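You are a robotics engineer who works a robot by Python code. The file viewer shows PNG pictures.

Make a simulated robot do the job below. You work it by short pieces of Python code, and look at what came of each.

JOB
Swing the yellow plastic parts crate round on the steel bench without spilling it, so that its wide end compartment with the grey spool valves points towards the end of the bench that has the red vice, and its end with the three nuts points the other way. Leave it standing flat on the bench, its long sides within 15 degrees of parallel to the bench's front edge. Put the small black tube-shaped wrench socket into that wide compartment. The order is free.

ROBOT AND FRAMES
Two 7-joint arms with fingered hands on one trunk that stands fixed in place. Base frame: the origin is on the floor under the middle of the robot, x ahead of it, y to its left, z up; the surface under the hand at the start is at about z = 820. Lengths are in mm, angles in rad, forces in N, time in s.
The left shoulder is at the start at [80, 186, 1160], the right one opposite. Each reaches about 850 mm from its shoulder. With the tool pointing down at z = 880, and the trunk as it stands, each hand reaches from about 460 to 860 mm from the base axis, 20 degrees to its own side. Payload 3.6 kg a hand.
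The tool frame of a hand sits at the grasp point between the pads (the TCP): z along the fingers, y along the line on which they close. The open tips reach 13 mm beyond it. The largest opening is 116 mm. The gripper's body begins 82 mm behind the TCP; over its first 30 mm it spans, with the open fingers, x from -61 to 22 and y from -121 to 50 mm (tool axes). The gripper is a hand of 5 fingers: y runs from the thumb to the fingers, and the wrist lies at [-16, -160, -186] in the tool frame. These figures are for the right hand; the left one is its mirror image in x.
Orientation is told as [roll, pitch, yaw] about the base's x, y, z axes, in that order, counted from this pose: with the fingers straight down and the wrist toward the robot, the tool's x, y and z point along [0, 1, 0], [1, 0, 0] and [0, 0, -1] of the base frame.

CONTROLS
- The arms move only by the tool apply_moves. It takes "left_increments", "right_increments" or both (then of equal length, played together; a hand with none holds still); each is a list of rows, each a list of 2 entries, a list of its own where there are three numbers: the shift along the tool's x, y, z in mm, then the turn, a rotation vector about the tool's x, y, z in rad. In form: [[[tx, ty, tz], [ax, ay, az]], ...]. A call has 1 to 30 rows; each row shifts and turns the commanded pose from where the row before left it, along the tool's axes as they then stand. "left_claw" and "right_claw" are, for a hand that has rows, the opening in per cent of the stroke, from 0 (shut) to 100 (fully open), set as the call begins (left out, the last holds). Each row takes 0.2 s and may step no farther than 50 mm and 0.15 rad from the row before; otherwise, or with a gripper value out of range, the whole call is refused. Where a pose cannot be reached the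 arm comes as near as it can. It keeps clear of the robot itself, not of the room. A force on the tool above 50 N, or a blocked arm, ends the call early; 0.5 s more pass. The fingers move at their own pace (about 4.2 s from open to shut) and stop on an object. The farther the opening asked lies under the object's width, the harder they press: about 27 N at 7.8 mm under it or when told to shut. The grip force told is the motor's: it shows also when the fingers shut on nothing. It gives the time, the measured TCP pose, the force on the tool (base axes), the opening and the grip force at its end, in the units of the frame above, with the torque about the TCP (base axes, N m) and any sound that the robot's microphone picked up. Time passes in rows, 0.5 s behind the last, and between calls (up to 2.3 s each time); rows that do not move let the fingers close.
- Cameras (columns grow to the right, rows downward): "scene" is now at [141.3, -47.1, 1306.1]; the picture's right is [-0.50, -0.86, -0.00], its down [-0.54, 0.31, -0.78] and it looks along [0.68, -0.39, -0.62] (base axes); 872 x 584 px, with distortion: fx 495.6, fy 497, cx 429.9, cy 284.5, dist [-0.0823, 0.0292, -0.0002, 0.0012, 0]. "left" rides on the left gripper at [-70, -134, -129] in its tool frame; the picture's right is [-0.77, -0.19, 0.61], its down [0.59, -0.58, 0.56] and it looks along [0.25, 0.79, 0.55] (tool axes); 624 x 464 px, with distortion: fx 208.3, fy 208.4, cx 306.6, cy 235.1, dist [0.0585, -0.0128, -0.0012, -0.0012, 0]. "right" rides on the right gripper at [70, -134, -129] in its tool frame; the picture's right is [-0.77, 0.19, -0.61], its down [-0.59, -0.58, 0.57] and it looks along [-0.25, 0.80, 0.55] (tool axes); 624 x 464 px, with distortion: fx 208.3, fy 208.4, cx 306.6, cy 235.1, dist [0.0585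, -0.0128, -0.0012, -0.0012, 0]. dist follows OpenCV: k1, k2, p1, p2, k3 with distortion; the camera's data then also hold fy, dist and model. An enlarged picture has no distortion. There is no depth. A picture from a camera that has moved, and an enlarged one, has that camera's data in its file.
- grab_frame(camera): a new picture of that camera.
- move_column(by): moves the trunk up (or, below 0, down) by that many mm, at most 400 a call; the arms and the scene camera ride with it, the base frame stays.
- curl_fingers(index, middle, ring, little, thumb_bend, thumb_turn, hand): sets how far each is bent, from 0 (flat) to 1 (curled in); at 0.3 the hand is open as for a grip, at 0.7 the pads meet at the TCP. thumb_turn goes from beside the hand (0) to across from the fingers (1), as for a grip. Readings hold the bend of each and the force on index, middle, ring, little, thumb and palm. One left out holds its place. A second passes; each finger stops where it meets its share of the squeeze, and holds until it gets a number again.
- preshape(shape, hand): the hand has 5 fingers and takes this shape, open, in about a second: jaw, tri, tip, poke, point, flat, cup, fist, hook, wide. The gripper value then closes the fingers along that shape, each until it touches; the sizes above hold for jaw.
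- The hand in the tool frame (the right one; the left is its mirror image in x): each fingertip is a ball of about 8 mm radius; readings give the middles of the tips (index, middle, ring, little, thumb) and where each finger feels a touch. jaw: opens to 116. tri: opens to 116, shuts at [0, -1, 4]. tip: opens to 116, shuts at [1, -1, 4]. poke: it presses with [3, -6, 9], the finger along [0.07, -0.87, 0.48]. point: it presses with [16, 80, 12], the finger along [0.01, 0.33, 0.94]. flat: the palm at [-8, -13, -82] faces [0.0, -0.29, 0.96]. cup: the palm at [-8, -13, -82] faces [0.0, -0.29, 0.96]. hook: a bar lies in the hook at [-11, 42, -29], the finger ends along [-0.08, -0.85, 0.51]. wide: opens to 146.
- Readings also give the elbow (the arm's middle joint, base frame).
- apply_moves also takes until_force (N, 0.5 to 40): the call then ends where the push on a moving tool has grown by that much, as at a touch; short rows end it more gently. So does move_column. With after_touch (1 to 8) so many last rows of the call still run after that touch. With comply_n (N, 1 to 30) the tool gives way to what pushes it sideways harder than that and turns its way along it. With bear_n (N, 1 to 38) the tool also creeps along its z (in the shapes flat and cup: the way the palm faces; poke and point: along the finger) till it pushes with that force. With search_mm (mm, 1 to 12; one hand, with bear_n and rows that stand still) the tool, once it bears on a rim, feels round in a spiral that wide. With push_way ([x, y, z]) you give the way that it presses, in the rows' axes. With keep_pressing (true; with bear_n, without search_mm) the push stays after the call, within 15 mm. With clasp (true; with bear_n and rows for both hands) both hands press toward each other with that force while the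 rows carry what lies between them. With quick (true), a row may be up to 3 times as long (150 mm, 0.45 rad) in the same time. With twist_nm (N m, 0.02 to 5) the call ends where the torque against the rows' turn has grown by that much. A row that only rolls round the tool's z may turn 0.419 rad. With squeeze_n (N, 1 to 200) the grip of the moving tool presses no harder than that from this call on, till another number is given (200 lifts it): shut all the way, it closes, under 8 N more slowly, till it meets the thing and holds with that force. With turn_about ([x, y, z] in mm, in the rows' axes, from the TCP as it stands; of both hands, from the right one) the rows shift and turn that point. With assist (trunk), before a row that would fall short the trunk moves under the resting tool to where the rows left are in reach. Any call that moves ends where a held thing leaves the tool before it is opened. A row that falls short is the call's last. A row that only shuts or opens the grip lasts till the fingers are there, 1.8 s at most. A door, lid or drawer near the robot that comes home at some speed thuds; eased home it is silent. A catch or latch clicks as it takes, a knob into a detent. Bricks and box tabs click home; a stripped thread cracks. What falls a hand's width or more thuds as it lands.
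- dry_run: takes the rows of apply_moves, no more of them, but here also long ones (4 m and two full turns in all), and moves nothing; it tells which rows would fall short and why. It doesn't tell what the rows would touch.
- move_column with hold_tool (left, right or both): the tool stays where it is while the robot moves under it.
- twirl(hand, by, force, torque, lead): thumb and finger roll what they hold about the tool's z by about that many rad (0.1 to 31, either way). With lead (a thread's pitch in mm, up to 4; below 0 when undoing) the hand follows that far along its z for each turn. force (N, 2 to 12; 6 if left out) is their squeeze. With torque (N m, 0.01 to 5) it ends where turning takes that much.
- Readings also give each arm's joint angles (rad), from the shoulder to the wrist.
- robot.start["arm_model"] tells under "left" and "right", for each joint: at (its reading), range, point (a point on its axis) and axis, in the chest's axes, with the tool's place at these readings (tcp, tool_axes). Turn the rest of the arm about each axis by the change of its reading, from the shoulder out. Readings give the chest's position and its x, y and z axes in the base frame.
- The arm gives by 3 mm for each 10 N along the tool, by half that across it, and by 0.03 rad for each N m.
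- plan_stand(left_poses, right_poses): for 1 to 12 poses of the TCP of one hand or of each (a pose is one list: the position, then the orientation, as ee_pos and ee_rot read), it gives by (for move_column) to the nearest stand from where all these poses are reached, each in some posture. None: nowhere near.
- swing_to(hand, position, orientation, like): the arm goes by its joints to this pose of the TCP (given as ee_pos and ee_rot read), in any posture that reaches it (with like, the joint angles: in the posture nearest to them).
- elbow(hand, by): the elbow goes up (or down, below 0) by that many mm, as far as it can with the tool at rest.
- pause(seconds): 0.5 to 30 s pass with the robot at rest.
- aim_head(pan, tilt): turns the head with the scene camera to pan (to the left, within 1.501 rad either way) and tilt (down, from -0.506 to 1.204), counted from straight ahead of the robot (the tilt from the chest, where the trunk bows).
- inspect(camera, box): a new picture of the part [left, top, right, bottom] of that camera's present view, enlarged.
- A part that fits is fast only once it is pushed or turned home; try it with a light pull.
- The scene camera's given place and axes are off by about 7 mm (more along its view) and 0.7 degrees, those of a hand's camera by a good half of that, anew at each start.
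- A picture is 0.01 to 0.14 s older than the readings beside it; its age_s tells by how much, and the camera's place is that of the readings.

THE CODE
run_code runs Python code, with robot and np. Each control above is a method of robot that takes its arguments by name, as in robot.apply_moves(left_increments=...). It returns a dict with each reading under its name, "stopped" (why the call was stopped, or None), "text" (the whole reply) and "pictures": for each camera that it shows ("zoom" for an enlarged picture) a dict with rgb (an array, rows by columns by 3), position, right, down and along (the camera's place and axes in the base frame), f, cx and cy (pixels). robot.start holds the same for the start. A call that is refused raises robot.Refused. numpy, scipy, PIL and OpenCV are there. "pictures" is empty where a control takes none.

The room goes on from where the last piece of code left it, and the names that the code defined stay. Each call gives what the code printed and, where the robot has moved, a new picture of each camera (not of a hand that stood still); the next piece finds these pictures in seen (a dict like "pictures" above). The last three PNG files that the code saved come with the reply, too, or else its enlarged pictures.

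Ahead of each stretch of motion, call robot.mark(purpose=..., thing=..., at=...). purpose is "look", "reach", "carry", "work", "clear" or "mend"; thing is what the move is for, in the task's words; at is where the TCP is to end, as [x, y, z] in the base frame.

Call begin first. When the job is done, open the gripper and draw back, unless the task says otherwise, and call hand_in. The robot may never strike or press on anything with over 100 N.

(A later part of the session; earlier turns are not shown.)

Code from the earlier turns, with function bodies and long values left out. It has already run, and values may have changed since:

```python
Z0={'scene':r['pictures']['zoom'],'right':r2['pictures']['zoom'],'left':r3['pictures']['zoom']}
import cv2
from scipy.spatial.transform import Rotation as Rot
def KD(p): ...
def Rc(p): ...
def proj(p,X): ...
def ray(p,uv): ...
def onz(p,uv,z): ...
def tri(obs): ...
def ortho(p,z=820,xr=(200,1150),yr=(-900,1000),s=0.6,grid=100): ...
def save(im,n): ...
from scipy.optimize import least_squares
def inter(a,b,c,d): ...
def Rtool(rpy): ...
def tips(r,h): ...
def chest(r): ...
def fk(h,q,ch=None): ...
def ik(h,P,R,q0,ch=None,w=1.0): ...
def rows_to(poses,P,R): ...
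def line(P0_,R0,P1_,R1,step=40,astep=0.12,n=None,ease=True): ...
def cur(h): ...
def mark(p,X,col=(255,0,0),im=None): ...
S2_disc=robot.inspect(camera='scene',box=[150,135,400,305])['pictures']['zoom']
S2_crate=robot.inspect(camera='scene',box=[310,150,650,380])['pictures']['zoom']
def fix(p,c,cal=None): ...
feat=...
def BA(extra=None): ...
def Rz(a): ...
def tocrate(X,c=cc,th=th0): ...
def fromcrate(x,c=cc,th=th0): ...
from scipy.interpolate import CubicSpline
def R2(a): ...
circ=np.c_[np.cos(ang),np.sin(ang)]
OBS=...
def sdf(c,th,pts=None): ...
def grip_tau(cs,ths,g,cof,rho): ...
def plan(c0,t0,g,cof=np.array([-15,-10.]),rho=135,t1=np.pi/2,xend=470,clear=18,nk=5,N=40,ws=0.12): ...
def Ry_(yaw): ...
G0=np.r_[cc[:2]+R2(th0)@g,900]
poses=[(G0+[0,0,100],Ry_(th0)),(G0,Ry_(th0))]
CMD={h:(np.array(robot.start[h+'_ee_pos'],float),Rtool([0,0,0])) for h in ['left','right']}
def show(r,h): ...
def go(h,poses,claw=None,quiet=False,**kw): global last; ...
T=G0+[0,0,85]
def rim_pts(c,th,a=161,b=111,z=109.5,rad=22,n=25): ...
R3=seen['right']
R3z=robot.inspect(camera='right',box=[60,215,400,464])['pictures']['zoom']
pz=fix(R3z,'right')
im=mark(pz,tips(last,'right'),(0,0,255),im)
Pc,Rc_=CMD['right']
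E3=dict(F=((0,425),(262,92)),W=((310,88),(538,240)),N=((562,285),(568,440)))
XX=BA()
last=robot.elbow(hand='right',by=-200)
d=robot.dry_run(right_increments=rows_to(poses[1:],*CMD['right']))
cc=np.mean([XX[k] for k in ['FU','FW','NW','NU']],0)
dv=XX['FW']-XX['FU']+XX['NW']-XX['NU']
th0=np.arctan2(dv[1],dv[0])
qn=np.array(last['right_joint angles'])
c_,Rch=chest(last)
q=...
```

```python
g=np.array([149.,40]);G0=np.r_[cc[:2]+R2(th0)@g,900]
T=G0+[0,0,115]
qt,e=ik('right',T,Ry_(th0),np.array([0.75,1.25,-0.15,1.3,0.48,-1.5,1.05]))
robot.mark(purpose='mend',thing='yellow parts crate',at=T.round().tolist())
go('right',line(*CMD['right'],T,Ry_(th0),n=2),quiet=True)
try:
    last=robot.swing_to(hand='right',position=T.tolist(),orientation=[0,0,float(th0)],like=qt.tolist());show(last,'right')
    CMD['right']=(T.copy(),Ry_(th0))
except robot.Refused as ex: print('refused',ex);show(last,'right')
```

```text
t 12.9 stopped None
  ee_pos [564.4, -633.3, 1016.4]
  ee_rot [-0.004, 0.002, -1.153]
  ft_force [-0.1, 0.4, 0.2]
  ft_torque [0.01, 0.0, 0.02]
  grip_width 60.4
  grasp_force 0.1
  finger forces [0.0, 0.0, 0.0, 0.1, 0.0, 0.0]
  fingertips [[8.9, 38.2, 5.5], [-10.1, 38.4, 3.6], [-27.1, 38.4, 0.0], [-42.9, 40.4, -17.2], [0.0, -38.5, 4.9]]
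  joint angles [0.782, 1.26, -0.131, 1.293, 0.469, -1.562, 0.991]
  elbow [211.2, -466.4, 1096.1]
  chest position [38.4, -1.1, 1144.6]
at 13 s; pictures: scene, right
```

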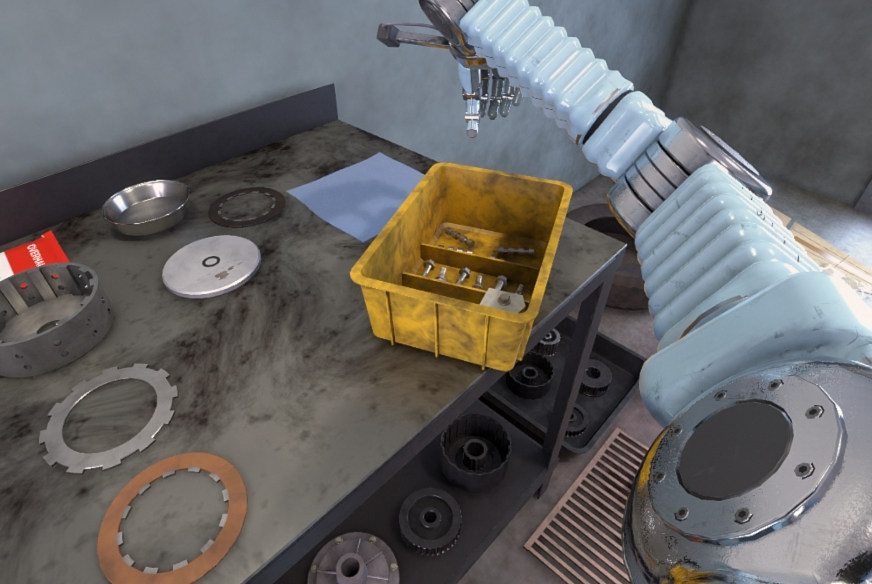

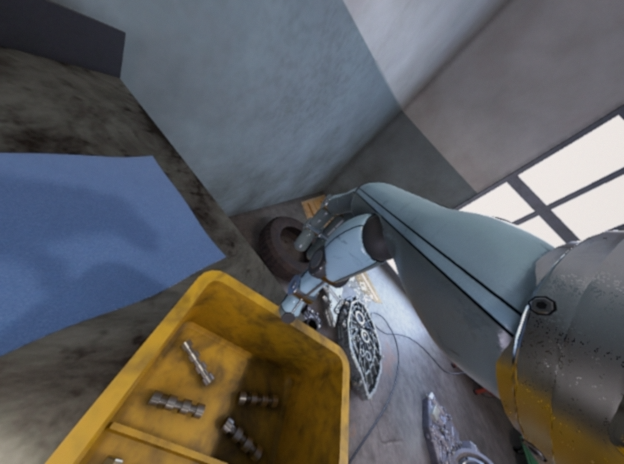

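```python
ZG=896
g=np.array([147.,40]);G0=np.r_[cc[:2]+R2(th0)@g,ZG]
s,ths=plan(cc[:2],th0,g)
sw=[(np.r_[s(t)+R2(t)@g,ZG],Ry_(t+np.radians(20)*np.clip((t+0.2)/0.8,0,1))) for t in np.linspace(th0,np.pi/2,27)[1:]]
down=line(*CMD['right'],G0,Ry_(th0),n=4)
d=robot.dry_run(right_increments=rows_to(down+sw,*CMD['right']));print(d['text'])
if 'every row' in d['text']:
    robot.mark(purpose='reach',thing='yellow parts crate',at=G0.round().tolist())
    go('right',line(*CMD['right'],G0,Ry_(th0),n=8),claw=40)
```

```text
every row is in reach
right fingertips at the last pose, as now bent (base frame): [[407.0, -146.0, 891.0], [425.0, -140.0, 892.0], [440.0, -133.0, 896.0], [456.0, -125.0, 913.0], [442.0, -215.0, 891.0]]
t 14.9 stopped None
  ee_pos [562.3, -631.2, 898.4]
  ee_rot [-0.005, 0.001, -1.153]
  ft_force [-0.1, 0.2, 0.1]
  ft_torque [0.02, 0.0, -0.02]
  grip_width 47.4
  grasp_force 0.0
  finger forces [0.0, 0.0, 0.0, 0.1, 0.0, 0.0]
  fingertips [[9.3, 30.6, 5.0], [-9.5, 31.4, 4.2], [-27.0, 31.5, 0.5], [-43.9, 34.3, -16.5], [0.0, -32.3, 5.4]]
  joint angles [0.59, 1.138, -0.14, 1.29, 0.372, -1.388, 1.122]
  elbow [199.9, -460.4, 1040.8]
  right joints allow a turn about the tool's z of [0.698, -1.222]
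  chest position [38.6, -1.0, 1144.6]
at 15 s; pictures: scene, right
```

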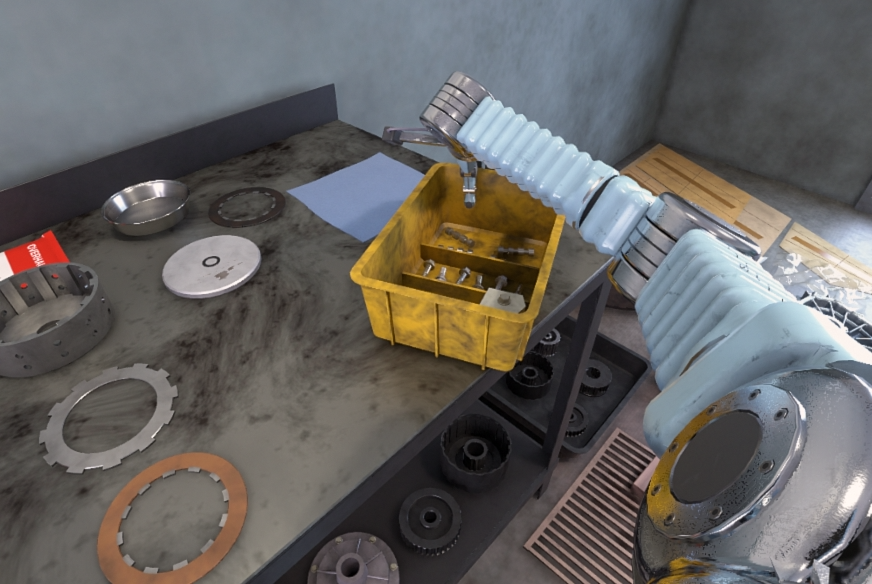

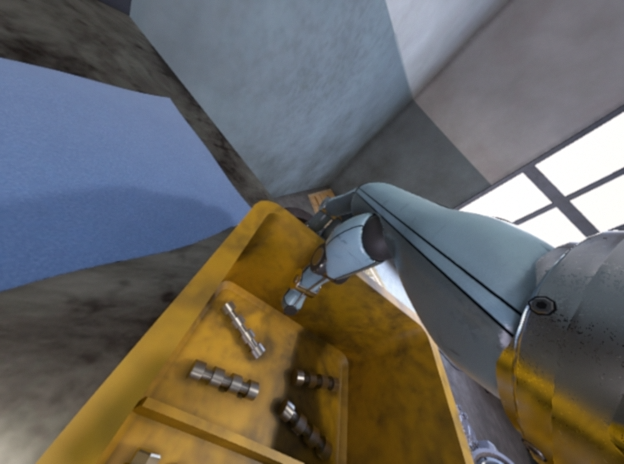

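```python
go('right',[CMD['right']]*2,claw=0)
def yellow(p):
    hsv=cv2.cvtColor(np.ascontiguousarray(p['rgb']),cv2.COLOR_RGB2HSV).astype(float)
    return ((hsv[...,0]>14)&(hsv[...,0]<32))*np.clip((hsv[...,1]-70)/90,0,1)*(hsv[...,2]>35)
from scipy.ndimage import map_coordinates,gaussian_filter
def track(pics,c,th,iters=(30,14,6,4)):
    # fits the outline (convex hull of rim and foot) to the edge of the yellow area
    x=np.array([c[0],c[1],th]);Y=[gaussian_filter(yellow(p),0.7) for p in pics]
    M=np.vstack([rim_pts([0,0],0,160.3,111,109.5,22),rim_pts([0,0],0,160.3,111,106.5,22),rim_pts([0,0],0,143,94,1,16)])-[0,0,820]
    for w in iters:
        obs=[]
        for p,y in zip(pics,Y):
            uv=proj(p,fromcrate(M,x[:2],x[2]));ok=np.where(uv[:,0]>-5000)[0]
            hull=cv2.convexHull(uv[ok].astype(np.float32));cen=hull[:,0].mean(0)
            for i in ok:
                if i+1>=len(M) or cv2.pointPolygonTest(hull,tuple(map(float,uv[i])),True)>0.8: continue
                t=uv[i+1]-uv[i]
                if not 0.3<np.linalg.norm(t)<60: continue
                n=np.array([t[1],-t[0]])/np.linalg.norm(t);n*=np.sign(n@(uv[i]-cen))
                ds=np.arange(-w,w+.1,.5);q=uv[i]+ds[:,None]*n
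                if q.min()<1 or q[:,0].max()>y.shape[1]-2 or q[:,1].max()>y.shape[0]-2: continue
                v=map_coordinates(y,[q[:,1],q[:,0]],order=1)
                k=np.where((v[:-1]>=.5)&(v[1:]<.5))[0]
                if len(k) and v[-1]<.3: obs.append((p,i,q[k[-1]]+.25*n,n))
        def f(x):
            out=[]
            for p in pics:
                o=[a for a in obs if a[0] is p]
                if o: out+=list(((proj(p,fromcrate(M[[a[1] for a in o]],x[:2],x[2]))-np.array([a[2] for a in o]))*np.array([a[3] for a in o])).sum(1))
            return np.array(out)
        r_=least_squares(f,x,loss='cauchy',f_scale=max(1,w/4),x_scale=[1,1,.005]);x=r_.x
    print('crate',x[:2].round(1),round(np.degrees(x[2]),1),'n',len(obs),'med',np.median(np.abs(r_.fun)).round(2),'clear',sdf(x[:2],x[2]).min().round())
    return x[:2],x[2]
def snap(c): return fix(robot.grab_frame(camera=c)['pictures'][c],c)
ps=[snap('scene'),snap('right')]
c1,t1=track(ps[:1],cc,th0);c1,t1=track(ps,cc,th0)
print('TCP in crate',tocrate(last['right_ee_pos'],c1,t1))
```

```text
t 17.4 stopped None
  ee_pos [562.2, -631.3, 898.0]
  ee_rot [-0.005, 0.003, -1.151]
  ft_force [0.6, -0.7, 0.3]
  ft_torque [-0.01, 0.05, 0.12]
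  grip_width 1.6
  grasp_force 27.3
  finger forces [11.0, 6.5, 2.9, 2.1, 21.3, 0.1]
  fingertips [[7.8, 8.5, 3.3], [-9.4, 8.6, 3.9], [-28.0, 8.6, -1.1], [-43.5, 9.5, -16.8], [0.3, -5.4, 2.2]]
  joint angles [0.586, 1.14, -0.14, 1.29, 0.374, -1.386, 1.121]
  elbow [197.8, -457.8, 1043.2]
  right joints allow a turn about the tool's z of [0.698, -1.222]
  chest position [38.6, -1.1, 1144.6]
crate [ 466.1 -512.8] -65.9 n 99 med 0.57 clear 59.0
crate [ 465.8 -512.4] -66.0 n 135 med 0.49 clear 59.0
TCP in crate [147.866  39.748  78.   ]
at 17 s; pictures: scene, right
```

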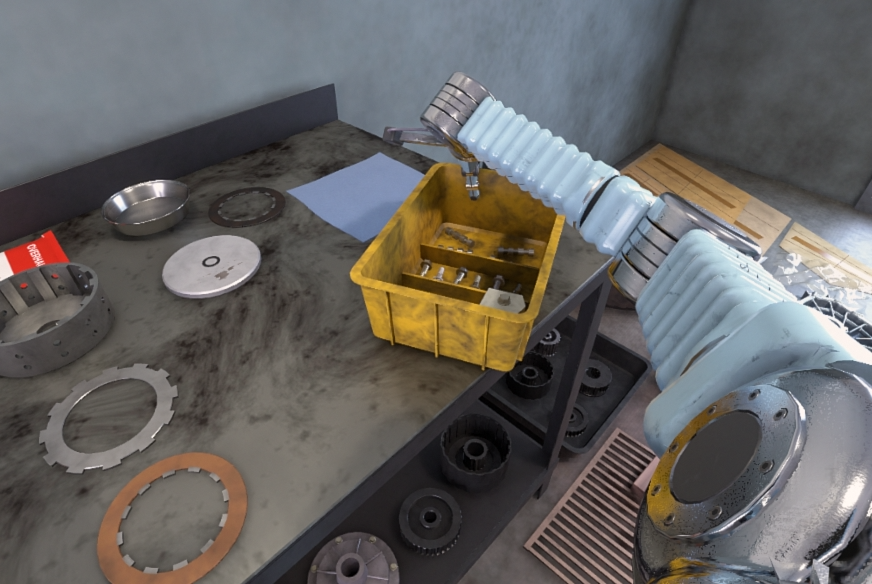

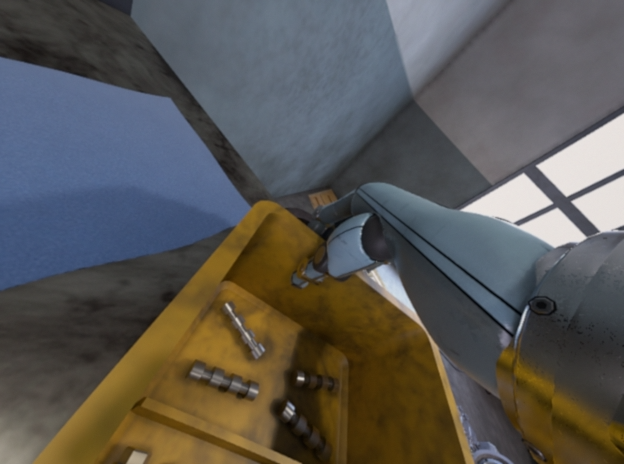

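```python
ZG=898
g=np.array([148.,40])
s,ths=plan(c1,t1,g)
def swing(s,ta,tb,la,lb,n,zg=None,off0=np.zeros(3)):
    u=np.arange(1,n+1)/n
    a=0.2;v=np.minimum(1,np.minimum((u-.5/n)/a,(1-u+.5/n)/a));u=np.cumsum(v)/v.sum()
    out=[]
    for k in u:
        t=ta+(tb-ta)*k;l=la+(lb-la)*min(1,k*2.5)
        out.append((np.r_[s(t)+R2(t)@g,zg or ZG]+off0*(1-k),Ry_(t+l)))
    return out
tb=np.radians(-22)
robot.mark(purpose='work',thing='yellow parts crate',at=np.r_[s(np.pi/2)+R2(np.pi/2)@g,ZG].round().tolist())
go('right',swing(s,t1,tb,0,np.radians(6),14))
ps=[snap('scene'),snap('right')]
print('planned',s(tb))
c2,t2=track(ps[:1],s(tb),tb);c2,t2=track(ps,c2,t2,(10,5,4))
print('TCP in crate',tocrate(last['right_ee_pos'],c2,t2),'lag',np.degrees(last['right_ee_rot'][2]-t2))
```

```text
t 21.1 stopped None
  ee_pos [646.1, -448.4, 896.8]
  ee_rot [-0.003, 0.003, -0.28]
  ft_force [-0.7, 0.4, -2.0]
  ft_torque [-0.02, -0.03, -0.13]
  grip_width 1.1
  grasp_force 26.6
  finger forces [16.9, 7.5, 0.6, 0.0, 24.5, 0.0]
  fingertips [[6.8, 8.1, 3.9], [-10.0, 5.1, 3.8], [-28.0, 5.1, -0.7], [-44.1, 7.0, -15.9], [0.1, -7.2, 2.9]]
  joint angles [0.599, 1.11, -0.216, 1.499, 0.738, -1.056, 0.559]
  elbow [202.3, -453.7, 1033.5]
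  right joints allow a turn about the tool's z of [1.396, -0.873]
  chest position [40.4, -0.6, 1144.4]
planned [ 493.831 -430.929]
crate [ 496.8 -418.4] -26.0 n 118 med 0.34 clear 34.0
crate [ 497.1 -418.9] -26.1 n 148 med 0.68 clear 34.0
TCP in crate [146.814  38.999  76.8  ] lag 10.04397614595551
at 21 s; pictures: scene, right
```

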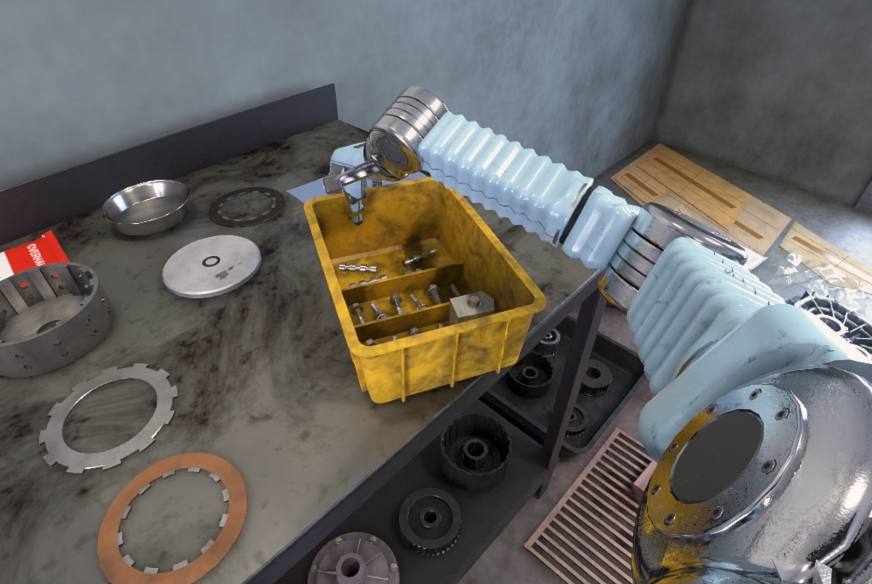

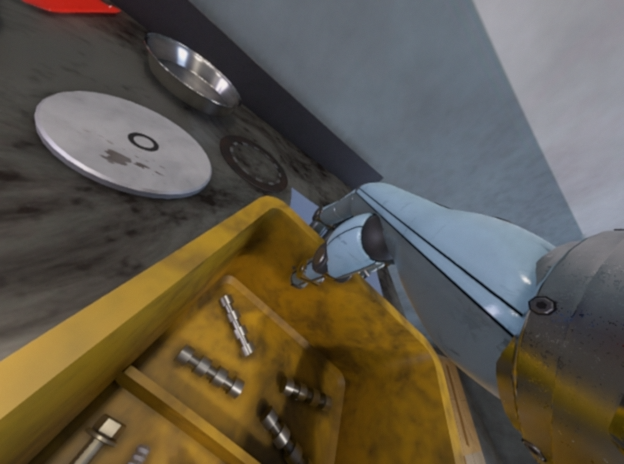

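```python
from scipy.optimize import brentq
def tau_of(lag,top=0.3): return 1000*np.interp(np.degrees(lag),[-10,0,10,25,45],[-0.6,-0.12,0.14,top,top*1.5])
def simulate(c,th,start,poses,F,rho,top=0.3,cof=np.array([-15,-10.]),sub=4):
    P=np.array(start[0][:2]);yaw=np.arctan2(start[1][1,1],start[1][0,1]);out=[]
    for Pn,Rn in poses:
        yn=np.arctan2(Rn[1,1],Rn[0,1]);dP=(Pn[:2]-P)/sub;dy=(yn-yaw)/sub
        for k in range(sub):
            yaw+=dy;d=R2(th)@(g-cof);dp=np.array([-d[1],d[0]])
            def f(w):
                v=dP-w*dp;n=np.sqrt(v@v+rho**2*w*w)+1e-6
                return F*(rho**2*w-dp@v)/n-tau_of(yaw-th-w,top)
            try: w=brentq(f,-0.6,0.6)
            except ValueError: w=0
            th+=w;P=P+dP
        out.append((P-R2(th)@g,th,yaw-th))
    return out
seg1=swing(s,t1,tb,0,np.radians(6),14)
for F in [2,4,7]:
    for rho in [130,145,160]:
        o=simulate(c1,t1,(G0,Ry_(t1)),seg1,F,rho)[-1];print(F,rho,o[0].round(),np.degrees(o[1]).round(1))
s2,ths=plan(c2,t2,g,rho=150,xend=462,nk=4)
cs=s2(ths);tau,u=grip_tau(cs,ths,g,np.array([-15,-10.]),150)
for i in list(range(0,39,4))+[38]: print(round(np.degrees(ths[i])),cs[i].round(),(cs[i]+R2(ths[i])@g).round(),'tau/F',round(tau[i]),'pull',round(u[i]),'clear',round(sdf(cs[i],ths[i]).min()))
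tb2=np.radians(25)
seg2=swing(s2,t2,tb2,np.radians(10),np.radians(22),14)
for F,rho,top in [(2,150,.35),(4,150,.3),(7,150,.2)]:
    o=simulate(c2,t2,CMD['right'],seg2,F,rho,top);print(F,o[-1][0].round(),np.degrees(o[-1][1:]).round(1),[int(sdf(a,b).min()) for a,b,_ in o])
```

```text
2 130 [ 494. -432.] -21.7
2 145 [ 494. -428.] -23.3
2 160 [ 495. -424.] -24.7
4 130 [ 494. -430.] -22.4
4 145 [ 495. -424.] -24.7
4 160 [ 496. -418.] -26.9
7 130 [ 494. -429.] -22.8
7 145 [ 495. -422.] -25.5
7 160 [ 497. -414.] -28.3
-26 [ 497. -419.] [ 648. -448.] tau/F 33 pull 57 clear 34
-14 [ 511. -395.] [ 665. -393.] tau/F 27 pull 83 clear 27
-2 [ 525. -369.] [ 674. -335.] tau/F 36 pull 98 clear 10
10 [ 536. -343.] [ 675. -279.] tau/F 56 pull 93 clear 44
22 [ 541. -320.] [ 664. -228.] tau/F 77 pull 66 clear 31
33 [ 537. -303.] [ 639. -188.] tau/F 83 pull 21 clear 15
45 [ 525. -295.] [ 600. -162.] tau/F 72 pull -19 clear 20
57 [ 506. -296.] [ 552. -149.] tau/F 61 pull -47 clear 20
69 [ 486. -305.] [ 501. -152.] tau/F 56 pull -70 clear 18
81 [ 468. -323.] [ 451. -171.] tau/F 57 pull -96 clear 50
87 [ 461. -336.] [ 429. -186.] tau/F 58 pull -113 clear 68
2 [ 560. -333.] [35. 12.] [33, 32, 29, 22, 10, -2, 8, 26, 42, 34, 24, 14, 8, 5]
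4 [ 545. -319.] [27.5 19.5] [33, 33, 30, 25, 16, 5, 11, 30, 44, 39, 33, 26, 22, 21]
7 [ 536. -308.] [22.2 24.8] [33, 33, 31, 26, 19, 10, 14, 31, 44, 42, 38, 34, 31, 30]
at 21 s; pictures: none, as the robot has not moved
```

```python
OBS0=OBS.copy()
OBS=np.vstack([OBS0,[669,-478]+14*circ])
s2,ths=plan(c2,t2,g,rho=150,xend=462,nk=5,N=60,clear=20,ws=0.08)
OBS=OBS0
seg2=swing(s2,t2,tb2,np.radians(10),np.radians(21),16)
ok=True
for F,rho,top in [(2.5,165,.35),(4,156,.3),(7,148,.2)]:
    o=simulate(c2,t2,CMD['right'],seg2,F,rho,top);cl=[int(sdf(a,b).min()) for a,b,_ in o];print(F,o[-1][0].round(),np.degrees(o[-1][1:]).round(1),cl);ok&=min(cl)>=12
if ok:
    go('right',seg2)
    ps=[snap('scene'),snap('right')]
    print('planned',s2(tb2))
    c3,t3=track(ps[:1],s2(tb2),tb2);c3,t3=track(ps,c3,t3,(10,5,4))
    print('TCP in crate',tocrate(last['right_ee_pos'],c3,t3),'lag',np.degrees(last['right_ee_rot'][2]-t3))
```

```text
2.5 [ 546. -322.] [29.1 16.9] [34, 38, 42, 42, 38, 29, 19, 18, 30, 46, 47, 39, 31, 25, 21, 19]
4 [ 538. -314.] [25.1 20.9] [34, 38, 42, 43, 39, 32, 22, 22, 32, 47, 49, 43, 36, 31, 28, 27]
7 [ 532. -306.] [21.5 24.5] [34, 38, 42, 43, 40, 33, 25, 24, 33, 48, 50, 45, 40, 36, 34, 34]
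t 24.7 stopped None
  ee_pos [654.9, -214.6, 897.1]
  ee_rot [-0.004, -0.001, 0.793]
  ft_force [-1.3, 0.3, -2.2]
  ft_torque [0.03, -0.06, -0.26]
  grip_width 0.3
  grasp_force 27.4
  finger forces [22.5, 5.2, 0.2, 0.0, 28.5, 0.0]
  fingertips [[9.1, 8.8, 5.3], [-8.7, 5.2, 3.9], [-28.1, -0.3, -0.9], [-44.4, 2.9, -17.0], [0.3, -8.2, 3.5]]
  joint angles [0.859, 0.911, -0.375, 1.337, 1.457, -1.086, -0.557]
  elbow [274.9, -397.8, 1028.9]
  right joints allow a turn about the tool's z of [1.92, -0.524]
  chest position [38.7, -1.1, 1145.7]
planned [ 538.067 -313.525]
crate [ 537.2 -313.9] 26.0 n 63 med 0.68 clear 28.0
crate [ 541.  -311.3] 26.0 n 93 med 0.7 clear 23.0
TCP in crate [144.829  36.866  77.1  ] lag 19.38880644506339
at 25 s; pictures: scene, right
```

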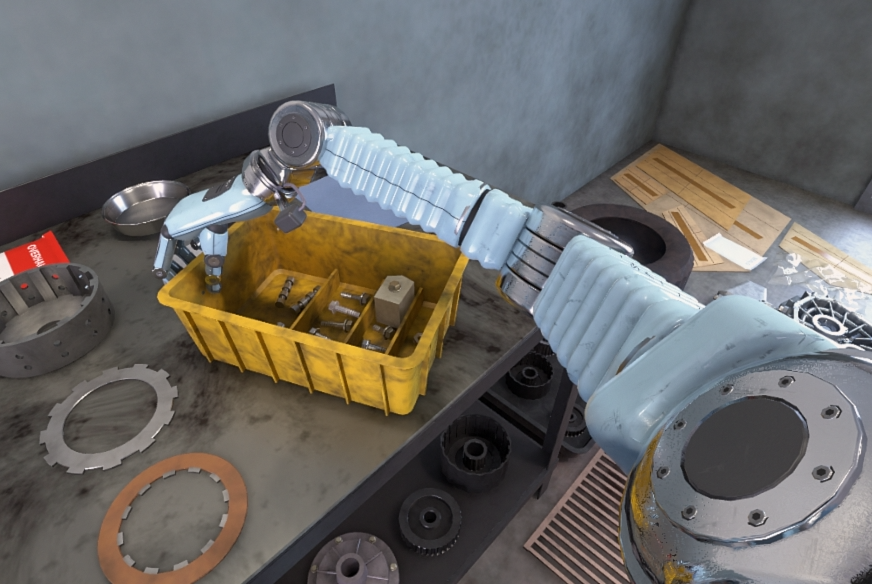

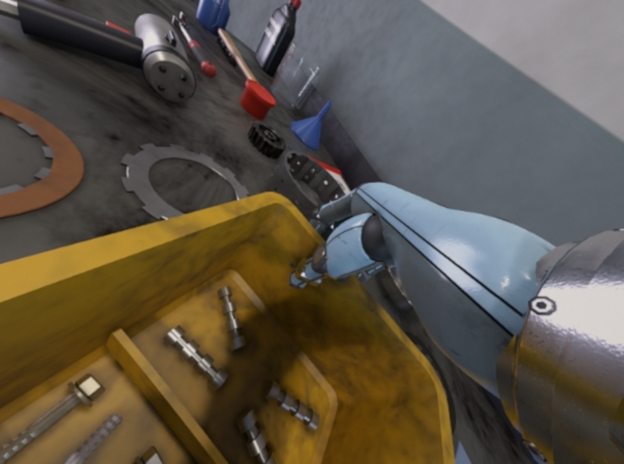

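```python
c3=np.array([539.,-312.5]);g=np.array([147.,38.])
def plan_sim(c,th,start,N=18,lagmax=24,xend=465,par=(3.8,156,.3)):
    P0_=start[0][:2];y0=np.arctan2(start[1][1,1],start[1][0,1])
    u=np.arange(1,N+1)/N;a=.2;v=np.minimum(1,np.minimum((u-.5/N)/a,(1-u+.5/N)/a));u=np.cumsum(v)/v.sum()
    uk=np.linspace(0,1,4)
    def mk(x):
        sp=CubicSpline(uk,np.vstack([np.r_[P0_,y0*200],x.reshape(-1,3)]))(u)
        return [(np.r_[p[:2],ZG],Ry_(p[2]/200)) for p in sp],sp
    def f(x):
        ps,sp=mk(x);o=simulate(c,th,start,ps,*par,sub=2)
        cl=np.array([sdf(a,b).min() for a,b,_ in o]);lag=np.degrees([l for _,_,l in o])
        return np.r_[5*np.maximum(22-cl,0),10*np.maximum(lag-lagmax,0),8*(np.degrees(o[-1][1])-90),3*max(xend-o[-1][0][0],0),3*max(45-cl[-1],0),np.diff(sp[:,:2],axis=0).ravel()*1.0]
    s_,_=plan(c,th,g,rho=150,nk=3)
    x0=np.array([np.r_[s_(t)+R2(t)@g,(t+.35)*200] for t in np.linspace(th,np.pi/2,4)[1:]]).ravel()
    return mk(least_squares(f,x0,max_nfev=40,diff_step=1e-4).x)[0]
seg3=plan_sim(c3,t3,CMD['right'])
for F,rho,top in [(2.5,165,.35),(3.8,156,.3),(6,150,.25)]:
    o=simulate(c3,t3,CMD['right'],seg3,F,rho,top);cl=[int(sdf(a,b).min()) for a,b,_ in o];print(F,o[-1][0].round(),np.degrees(o[-1][1:]).round(1),cl)
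o=simulate(c3,t3,CMD['right'],seg3,3.8,156,.3)
for (P,R_),(a_,b_,l_) in zip(seg3,o): print(P.round(),a_.round(),np.degrees([b_,l_]).round())
print(robot.dry_run(right_increments=rows_to(seg3,*CMD['right']))['text'])
z=robot.inspect(camera='right',box=[60,0,260,110])
```

```text
2.5 [ 482. -382.] [96.2 16.6] [24, 22, 20, 20, 25, 32, 37, 28, 24, 25, 32, 43, 59, 77, 89, 81, 76, 74]
3.8 [ 463. -388.] [88.8 24. ] [24, 22, 21, 22, 24, 30, 35, 26, 21, 21, 28, 39, 55, 74, 94, 109, 109, 108]
6 [ 444. -391.] [81.4 31.4] [24, 23, 22, 21, 23, 29, 35, 24, 19, 19, 25, 35, 51, 70, 92, 108, 118, 121]
[ 653. -213.  898.] [ 539. -313.] [27. 20.]
[ 647. -207.  898.] [ 537. -311.] [29. 21.]
[ 637. -197.  898.] [ 533. -307.] [32. 22.]
[ 622. -186.  898.] [ 526. -304.] [37. 23.]
[ 606. -176.  898.] [ 520. -301.] [41. 24.]
[ 589. -168.  898.] [ 513. -300.] [45. 24.]
[ 572. -163.  898.] [ 506. -300.] [50. 24.]
[ 555. -160.  898.] [ 499. -301.] [54. 24.]
[ 538. -160.  898.] [ 492. -305.] [58. 24.]
[ 521. -162.  898.] [ 486. -310.] [62. 24.]
[ 504. -167.  898.] [ 479. -317.] [66. 24.]
[ 488. -175.  898.] [ 474. -326.] [70. 24.]
[ 473. -185.  898.] [ 469. -337.] [74. 24.]
[ 458. -199.  898.] [ 465. -351.] [78. 24.]
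[ 444. -215.  898.] [ 463. -366.] [83. 24.]
[ 435. -229.  898.] [ 463. -378.] [86. 24.]
[ 430. -237.  898.] [ 463. -386.] [88. 24.]
[ 428. -240.  898.] [ 463. -388.] [89. 24.]
every row is in reach
right fingertips at the last pose, as now bent (base frame): [[417.0, -235.0, 893.0], [435.0, -232.0, 894.0], [454.0, -229.0, 899.0], [468.0, -220.0, 915.0], [431.0, -248.0, 895.0]]
at 25 s; pictures: scene, 059_zoom.png
```

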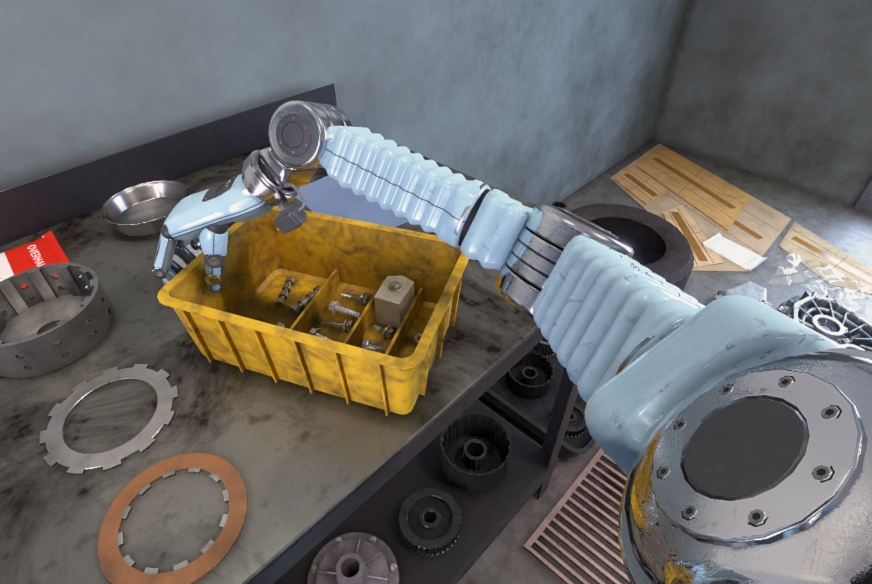

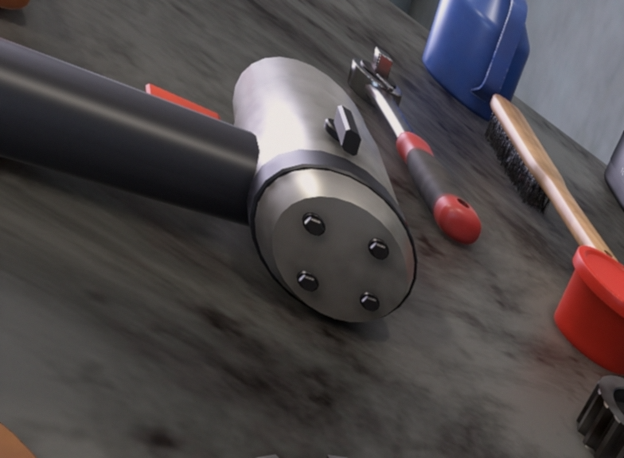

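```python
print(robot.plan_stand(left_poses=[[463,-300,850,0,0,-0.5],[463,-300,1000,0,0,-0.5]])['text'])
robot.mark(purpose='work',thing='yellow parts crate',at=seg3[-1][0].round().tolist())
go('right',seg3)
ps=[snap('scene'),snap('right')]
c4,t4=track(ps[:1],np.array([463,-388.]),np.radians(88.8));c4,t4=track(ps,c4,t4,(10,5,4))
print('TCP in crate',tocrate(last['right_ee_pos'],c4,t4),'lag',np.degrees(last['right_ee_rot'][2]-t4))
```

```text
by: -200.0
t 28.7 stopped None
  ee_pos [428.1, -239.4, 897.9]
  ee_rot [-0.002, -0.005, 1.958]
  ft_force [-2.4, 0.2, -1.7]
  ft_torque [0.07, -0.04, -0.36]
  grip_width 0.3
  grasp_force 27.6
  finger forces [26.5, 3.9, 0.1, 0.0, 29.9, 0.0]
  fingertips [[9.7, 9.6, 5.5], [-10.3, 5.2, 3.6], [-28.1, -0.3, -0.9], [-44.4, 2.9, -17.0], [1.0, -6.5, 3.7]]
  joint angles [0.682, 1.075, -0.314, 1.511, 2.023, -1.775, -1.47]
  elbow [223.3, -439.0, 1032.1]
  right joints allow a turn about the tool's z of [1.222, -2.094]
  chest position [38.6, -1.2, 1145.2]
crate [ 467.3 -385.8] 89.9 n 42 med 0.59 clear 103.0
crate [ 467.  -384.7] 89.9 n 73 med 0.91 clear 103.0
TCP in crate [145.219  39.232  77.9  ] lag 22.300848552940824
at 29 s; pictures: scene, right
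```

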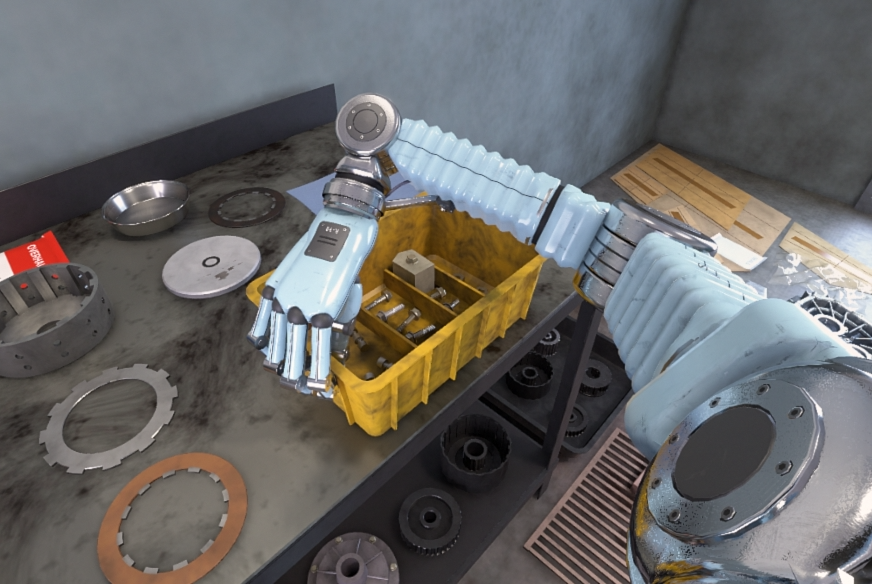

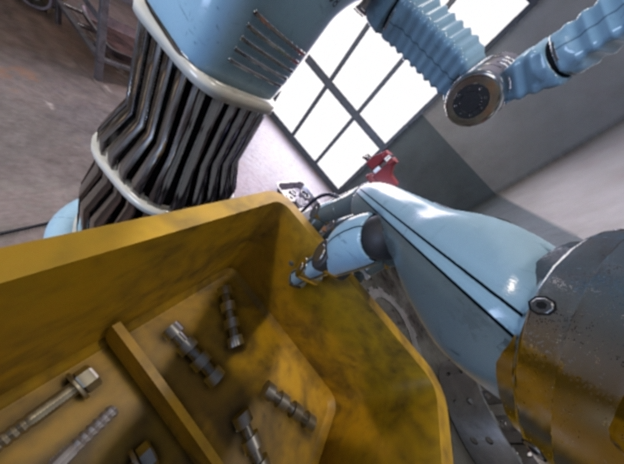

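```python
def rpy(R_): return Rot.from_matrix(R_@np.array([[0,1,0],[1,0,0],[0,0,-1.]])).as_euler('xyz')
for y in [-300,-240]:
  for yaw in [-0.3,-0.6,-0.9,-1.2,-1.57]:
    out=[]
    for pitch in [0,0.25,0.5]:
        try: out.append(robot.plan_stand(left_poses=[[480,y,850,0,pitch,yaw],[480,y,980,0,pitch,yaw]])['text'])
        except robot.Refused as ex: out.append(str(ex))
    print(y,yaw,out)
print(Rtool([0,0.5,0])@np.array([16,-160,-186]))
```

```text
-300 -0.3 ['by: -200.0', 'by: None', 'by: None']
-300 -0.6 ['by: -200.0', 'by: None', 'by: None']
-300 -0.9 ['by: -200.0', 'by: -200.0', 'by: None']
-300 -1.2 ['by: -200.0', 'by: -200.0', 'by: None']
-300 -1.57 ['by: -200.0', 'by: -200.0', 'by: None']
-240 -0.3 ['by: 0.0', 'by: -100.0', 'by: -100.0']
-240 -0.6 ['by: 0.0', 'by: 0.0', 'by: -100.0']
-240 -0.9 ['by: 0.0', 'by: 0.0', 'by: -100.0']
-240 -1.2 ['by: 0.0', 'by: -100.0', 'by: -100.0']
-240 -1.57 ['by: -100.0', 'by: -100.0', 'by: -100.0']
[-51.24   16.    239.938]
at 29 s; pictures: scene
```

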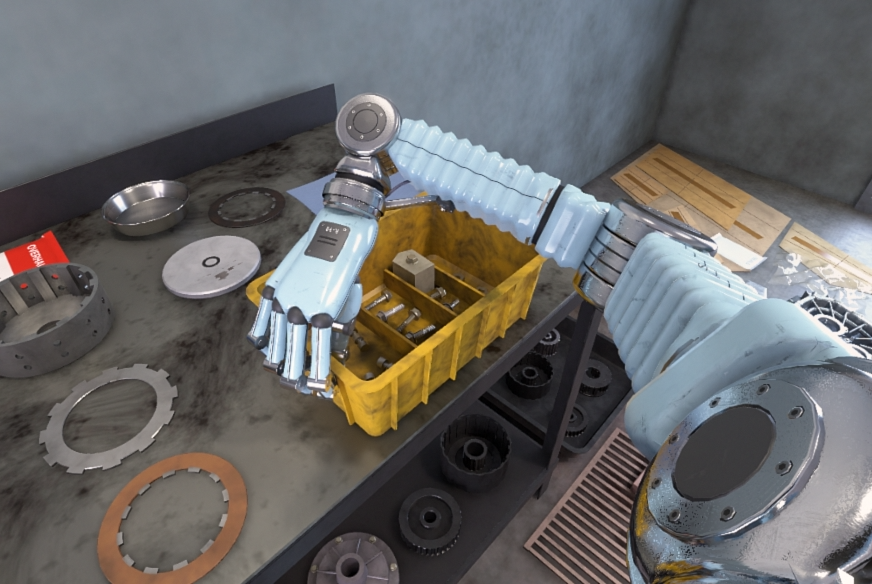

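```python
g=np.array([146.,39.])
P_,R_=CMD['right']
n=8;seg4=[]
for i in range(1,n+1):
    u=i/n;e=u*u*(3-2*u);ua=min(1,u*1.7);ea=ua*ua*(3-2*ua)
    seg4.append((P_+np.array([0,72,0])*e,Ry_(rpy(R_)[2]+(np.radians(94)-rpy(R_)[2])*ea)))
o=simulate(c4,t4,CMD['right'],seg4,3.8,156,.3);print(o[-1][0],np.degrees(o[-1][1]),[int(sdf(a,b).min()) for a,b,_ in o])
if abs(np.degrees(o[-1][1])-90)<5:
    robot.mark(purpose='work',thing='yellow parts crate',at=seg4[-1][0].round().tolist())
    go('right',seg4)
    ps=[snap('scene'),snap('right')]
    c5,t5=track(ps,o[-1][0],o[-1][1],(14,8,5,4))
    print('TCP in crate',tocrate(last['right_ee_pos'],c5,t5),'lag',np.degrees(last['right_ee_rot'][2]-t5))
```

```text
[ 462.135 -315.694] 87.94870988061912 [102, 102, 96, 83, 70, 59, 51, 48]
t 30.8 stopped None
  ee_pos [427.1, -168.4, 899.6]
  ee_rot [0.002, 0.001, 1.642]
  ft_force [0.3, -1.2, -0.7]
  ft_torque [-0.06, -0.1, -0.1]
  grip_width 0.3
  grasp_force 26.7
  finger forces [16.9, 5.1, 5.0, 0.4, 28.6, 0.0]
  fingertips [[9.9, 7.1, 4.0], [-9.8, 5.9, 4.8], [-27.4, 4.5, -0.2], [-44.8, 4.4, -17.3], [-1.2, -8.5, 3.3]]
  joint angles [0.564, 1.075, -0.274, 1.829, 1.922, -1.426, -1.054]
  elbow [198.5, -445.2, 1018.8]
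  right joints allow a turn about the tool's z of [1.047, -2.618]
  chest position [38.0, -0.8, 1145.8]
crate [ 459.8 -316.4] 87.5 n 103 med 0.77 clear 49.0
TCP in crate [146.364  39.172  79.6  ] lag 6.612645747794635
at 31 s; pictures: scene, right
```

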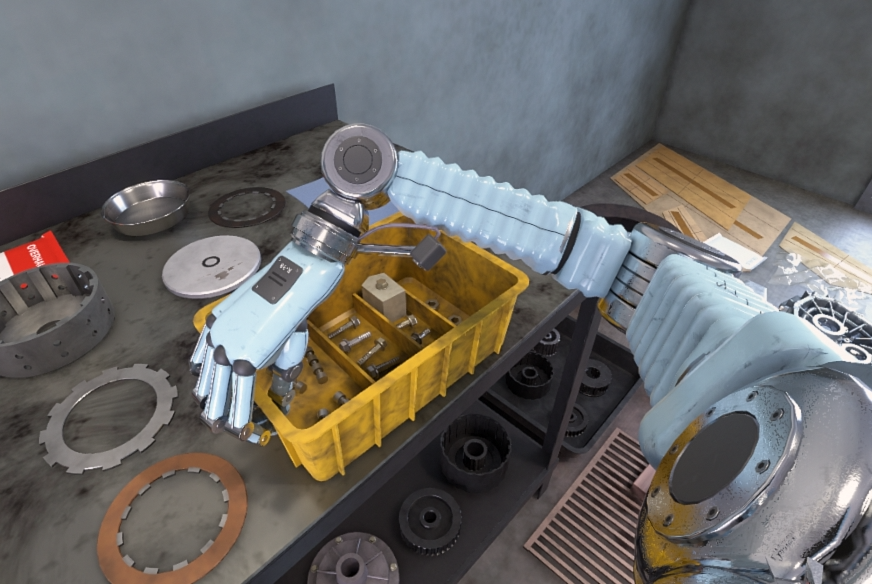

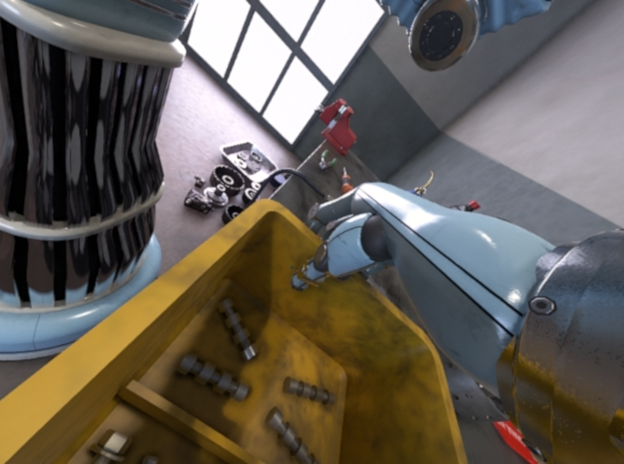

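```python
P_,R_=CMD['right']
robot.mark(purpose='clear',thing='yellow parts crate',at=(P_+[0,0,110]).round().tolist())
go('right',[CMD['right']],claw=48,quiet=True);print(last['right_grip_width'],last['right_fingertips'],last['right_finger forces'])
if last['right_grip_width']>42:
    go('right',line(P_,R_,P_+[0,0,110],Ry_(np.radians(80)),n=6))
    RL=robot.inspect(camera='right',box=[220,90,380,210])['pictures']['zoom']
```

```text
55.0 [[8.6, 34.9, 5.0], [-10.4, 35.5, 5.1], [-28.0, 36.8, 0.5], [-43.8, 39.1, -17.3], [0.3, -36.3, 5.2]] [0.1, 0.0, 0.0, 0.0, 0.0, 0.0]
t 34.8 stopped None
  ee_pos [429.6, -168.4, 1007.1]
  ee_rot [-0.002, 0.001, 1.396]
  ft_force [0.4, 0.6, -0.2]
  ft_torque [0.0, -0.01, -0.05]
  grip_width 55.0
  grasp_force 0.0
  finger forces [0.0, 0.0, 0.0, 0.0, 0.0, 0.0]
  fingertips [[8.6, 34.9, 5.0], [-10.4, 35.5, 5.1], [-28.0, 36.8, 0.5], [-43.8, 39.1, -17.3], [0.3, -36.3, 5.2]]
  joint angles [0.63, 1.255, -0.129, 1.991, 1.998, -1.335, -0.661]
  elbow [195.4, -469.0, 1076.8]
  right joints allow a turn about the tool's z of [0.873, -2.269]
  chest position [37.8, -0.4, 1145.4]
at 35 s; pictures: scene, right, 103_zoom.png
```

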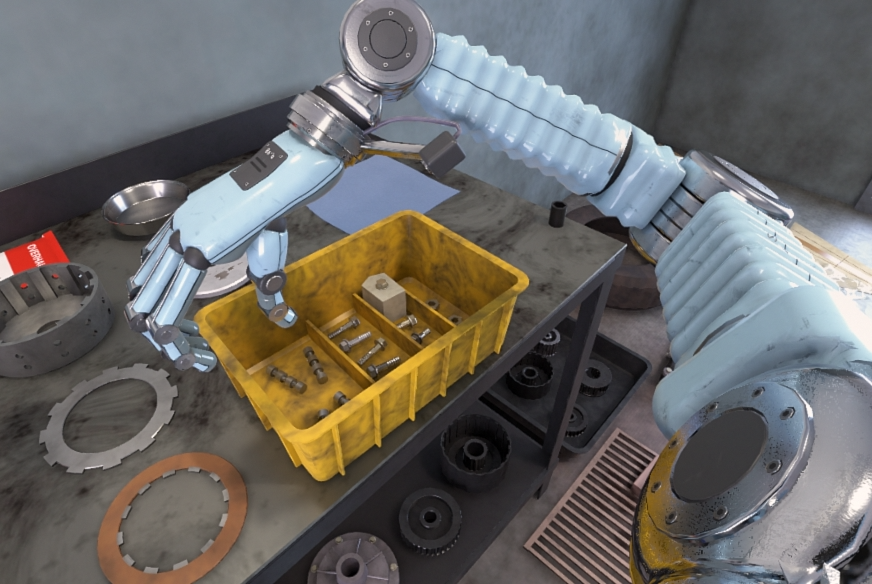

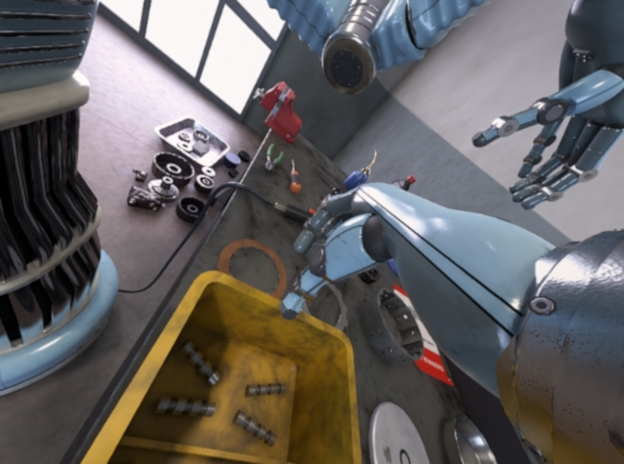

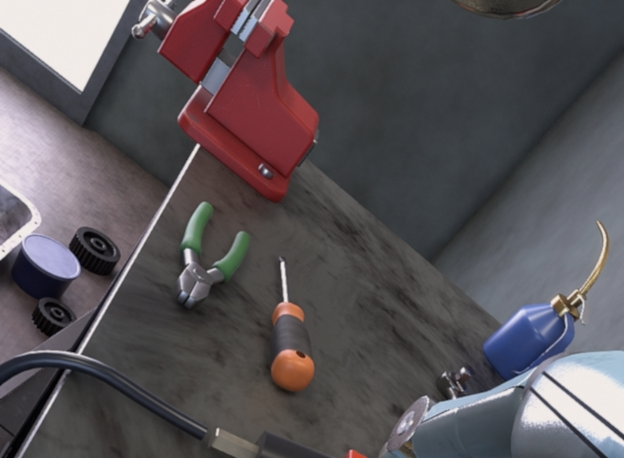

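```python
ps=[snap('scene'),snap('right')]
c5,t5=track(ps,c5,t5,(10,5,4))
SK=fix(robot.inspect(camera='scene',box=[490,168,635,265])['pictures']['zoom'],'scene')
RC=fix(robot.inspect(camera='right',box=[70,255,370,464])['pictures']['zoom'],'right')
save(SK['rgb'],'a.png')
save(ortho(RC,z=829,xr=(330,590),yr=(-330,-130),s=3,grid=20),'b.png')
```

```text
crate [ 459.6 -316.9] 87.6 n 148 med 0.79 clear 49.0
at 35 s; pictures: a.png, b.png
```

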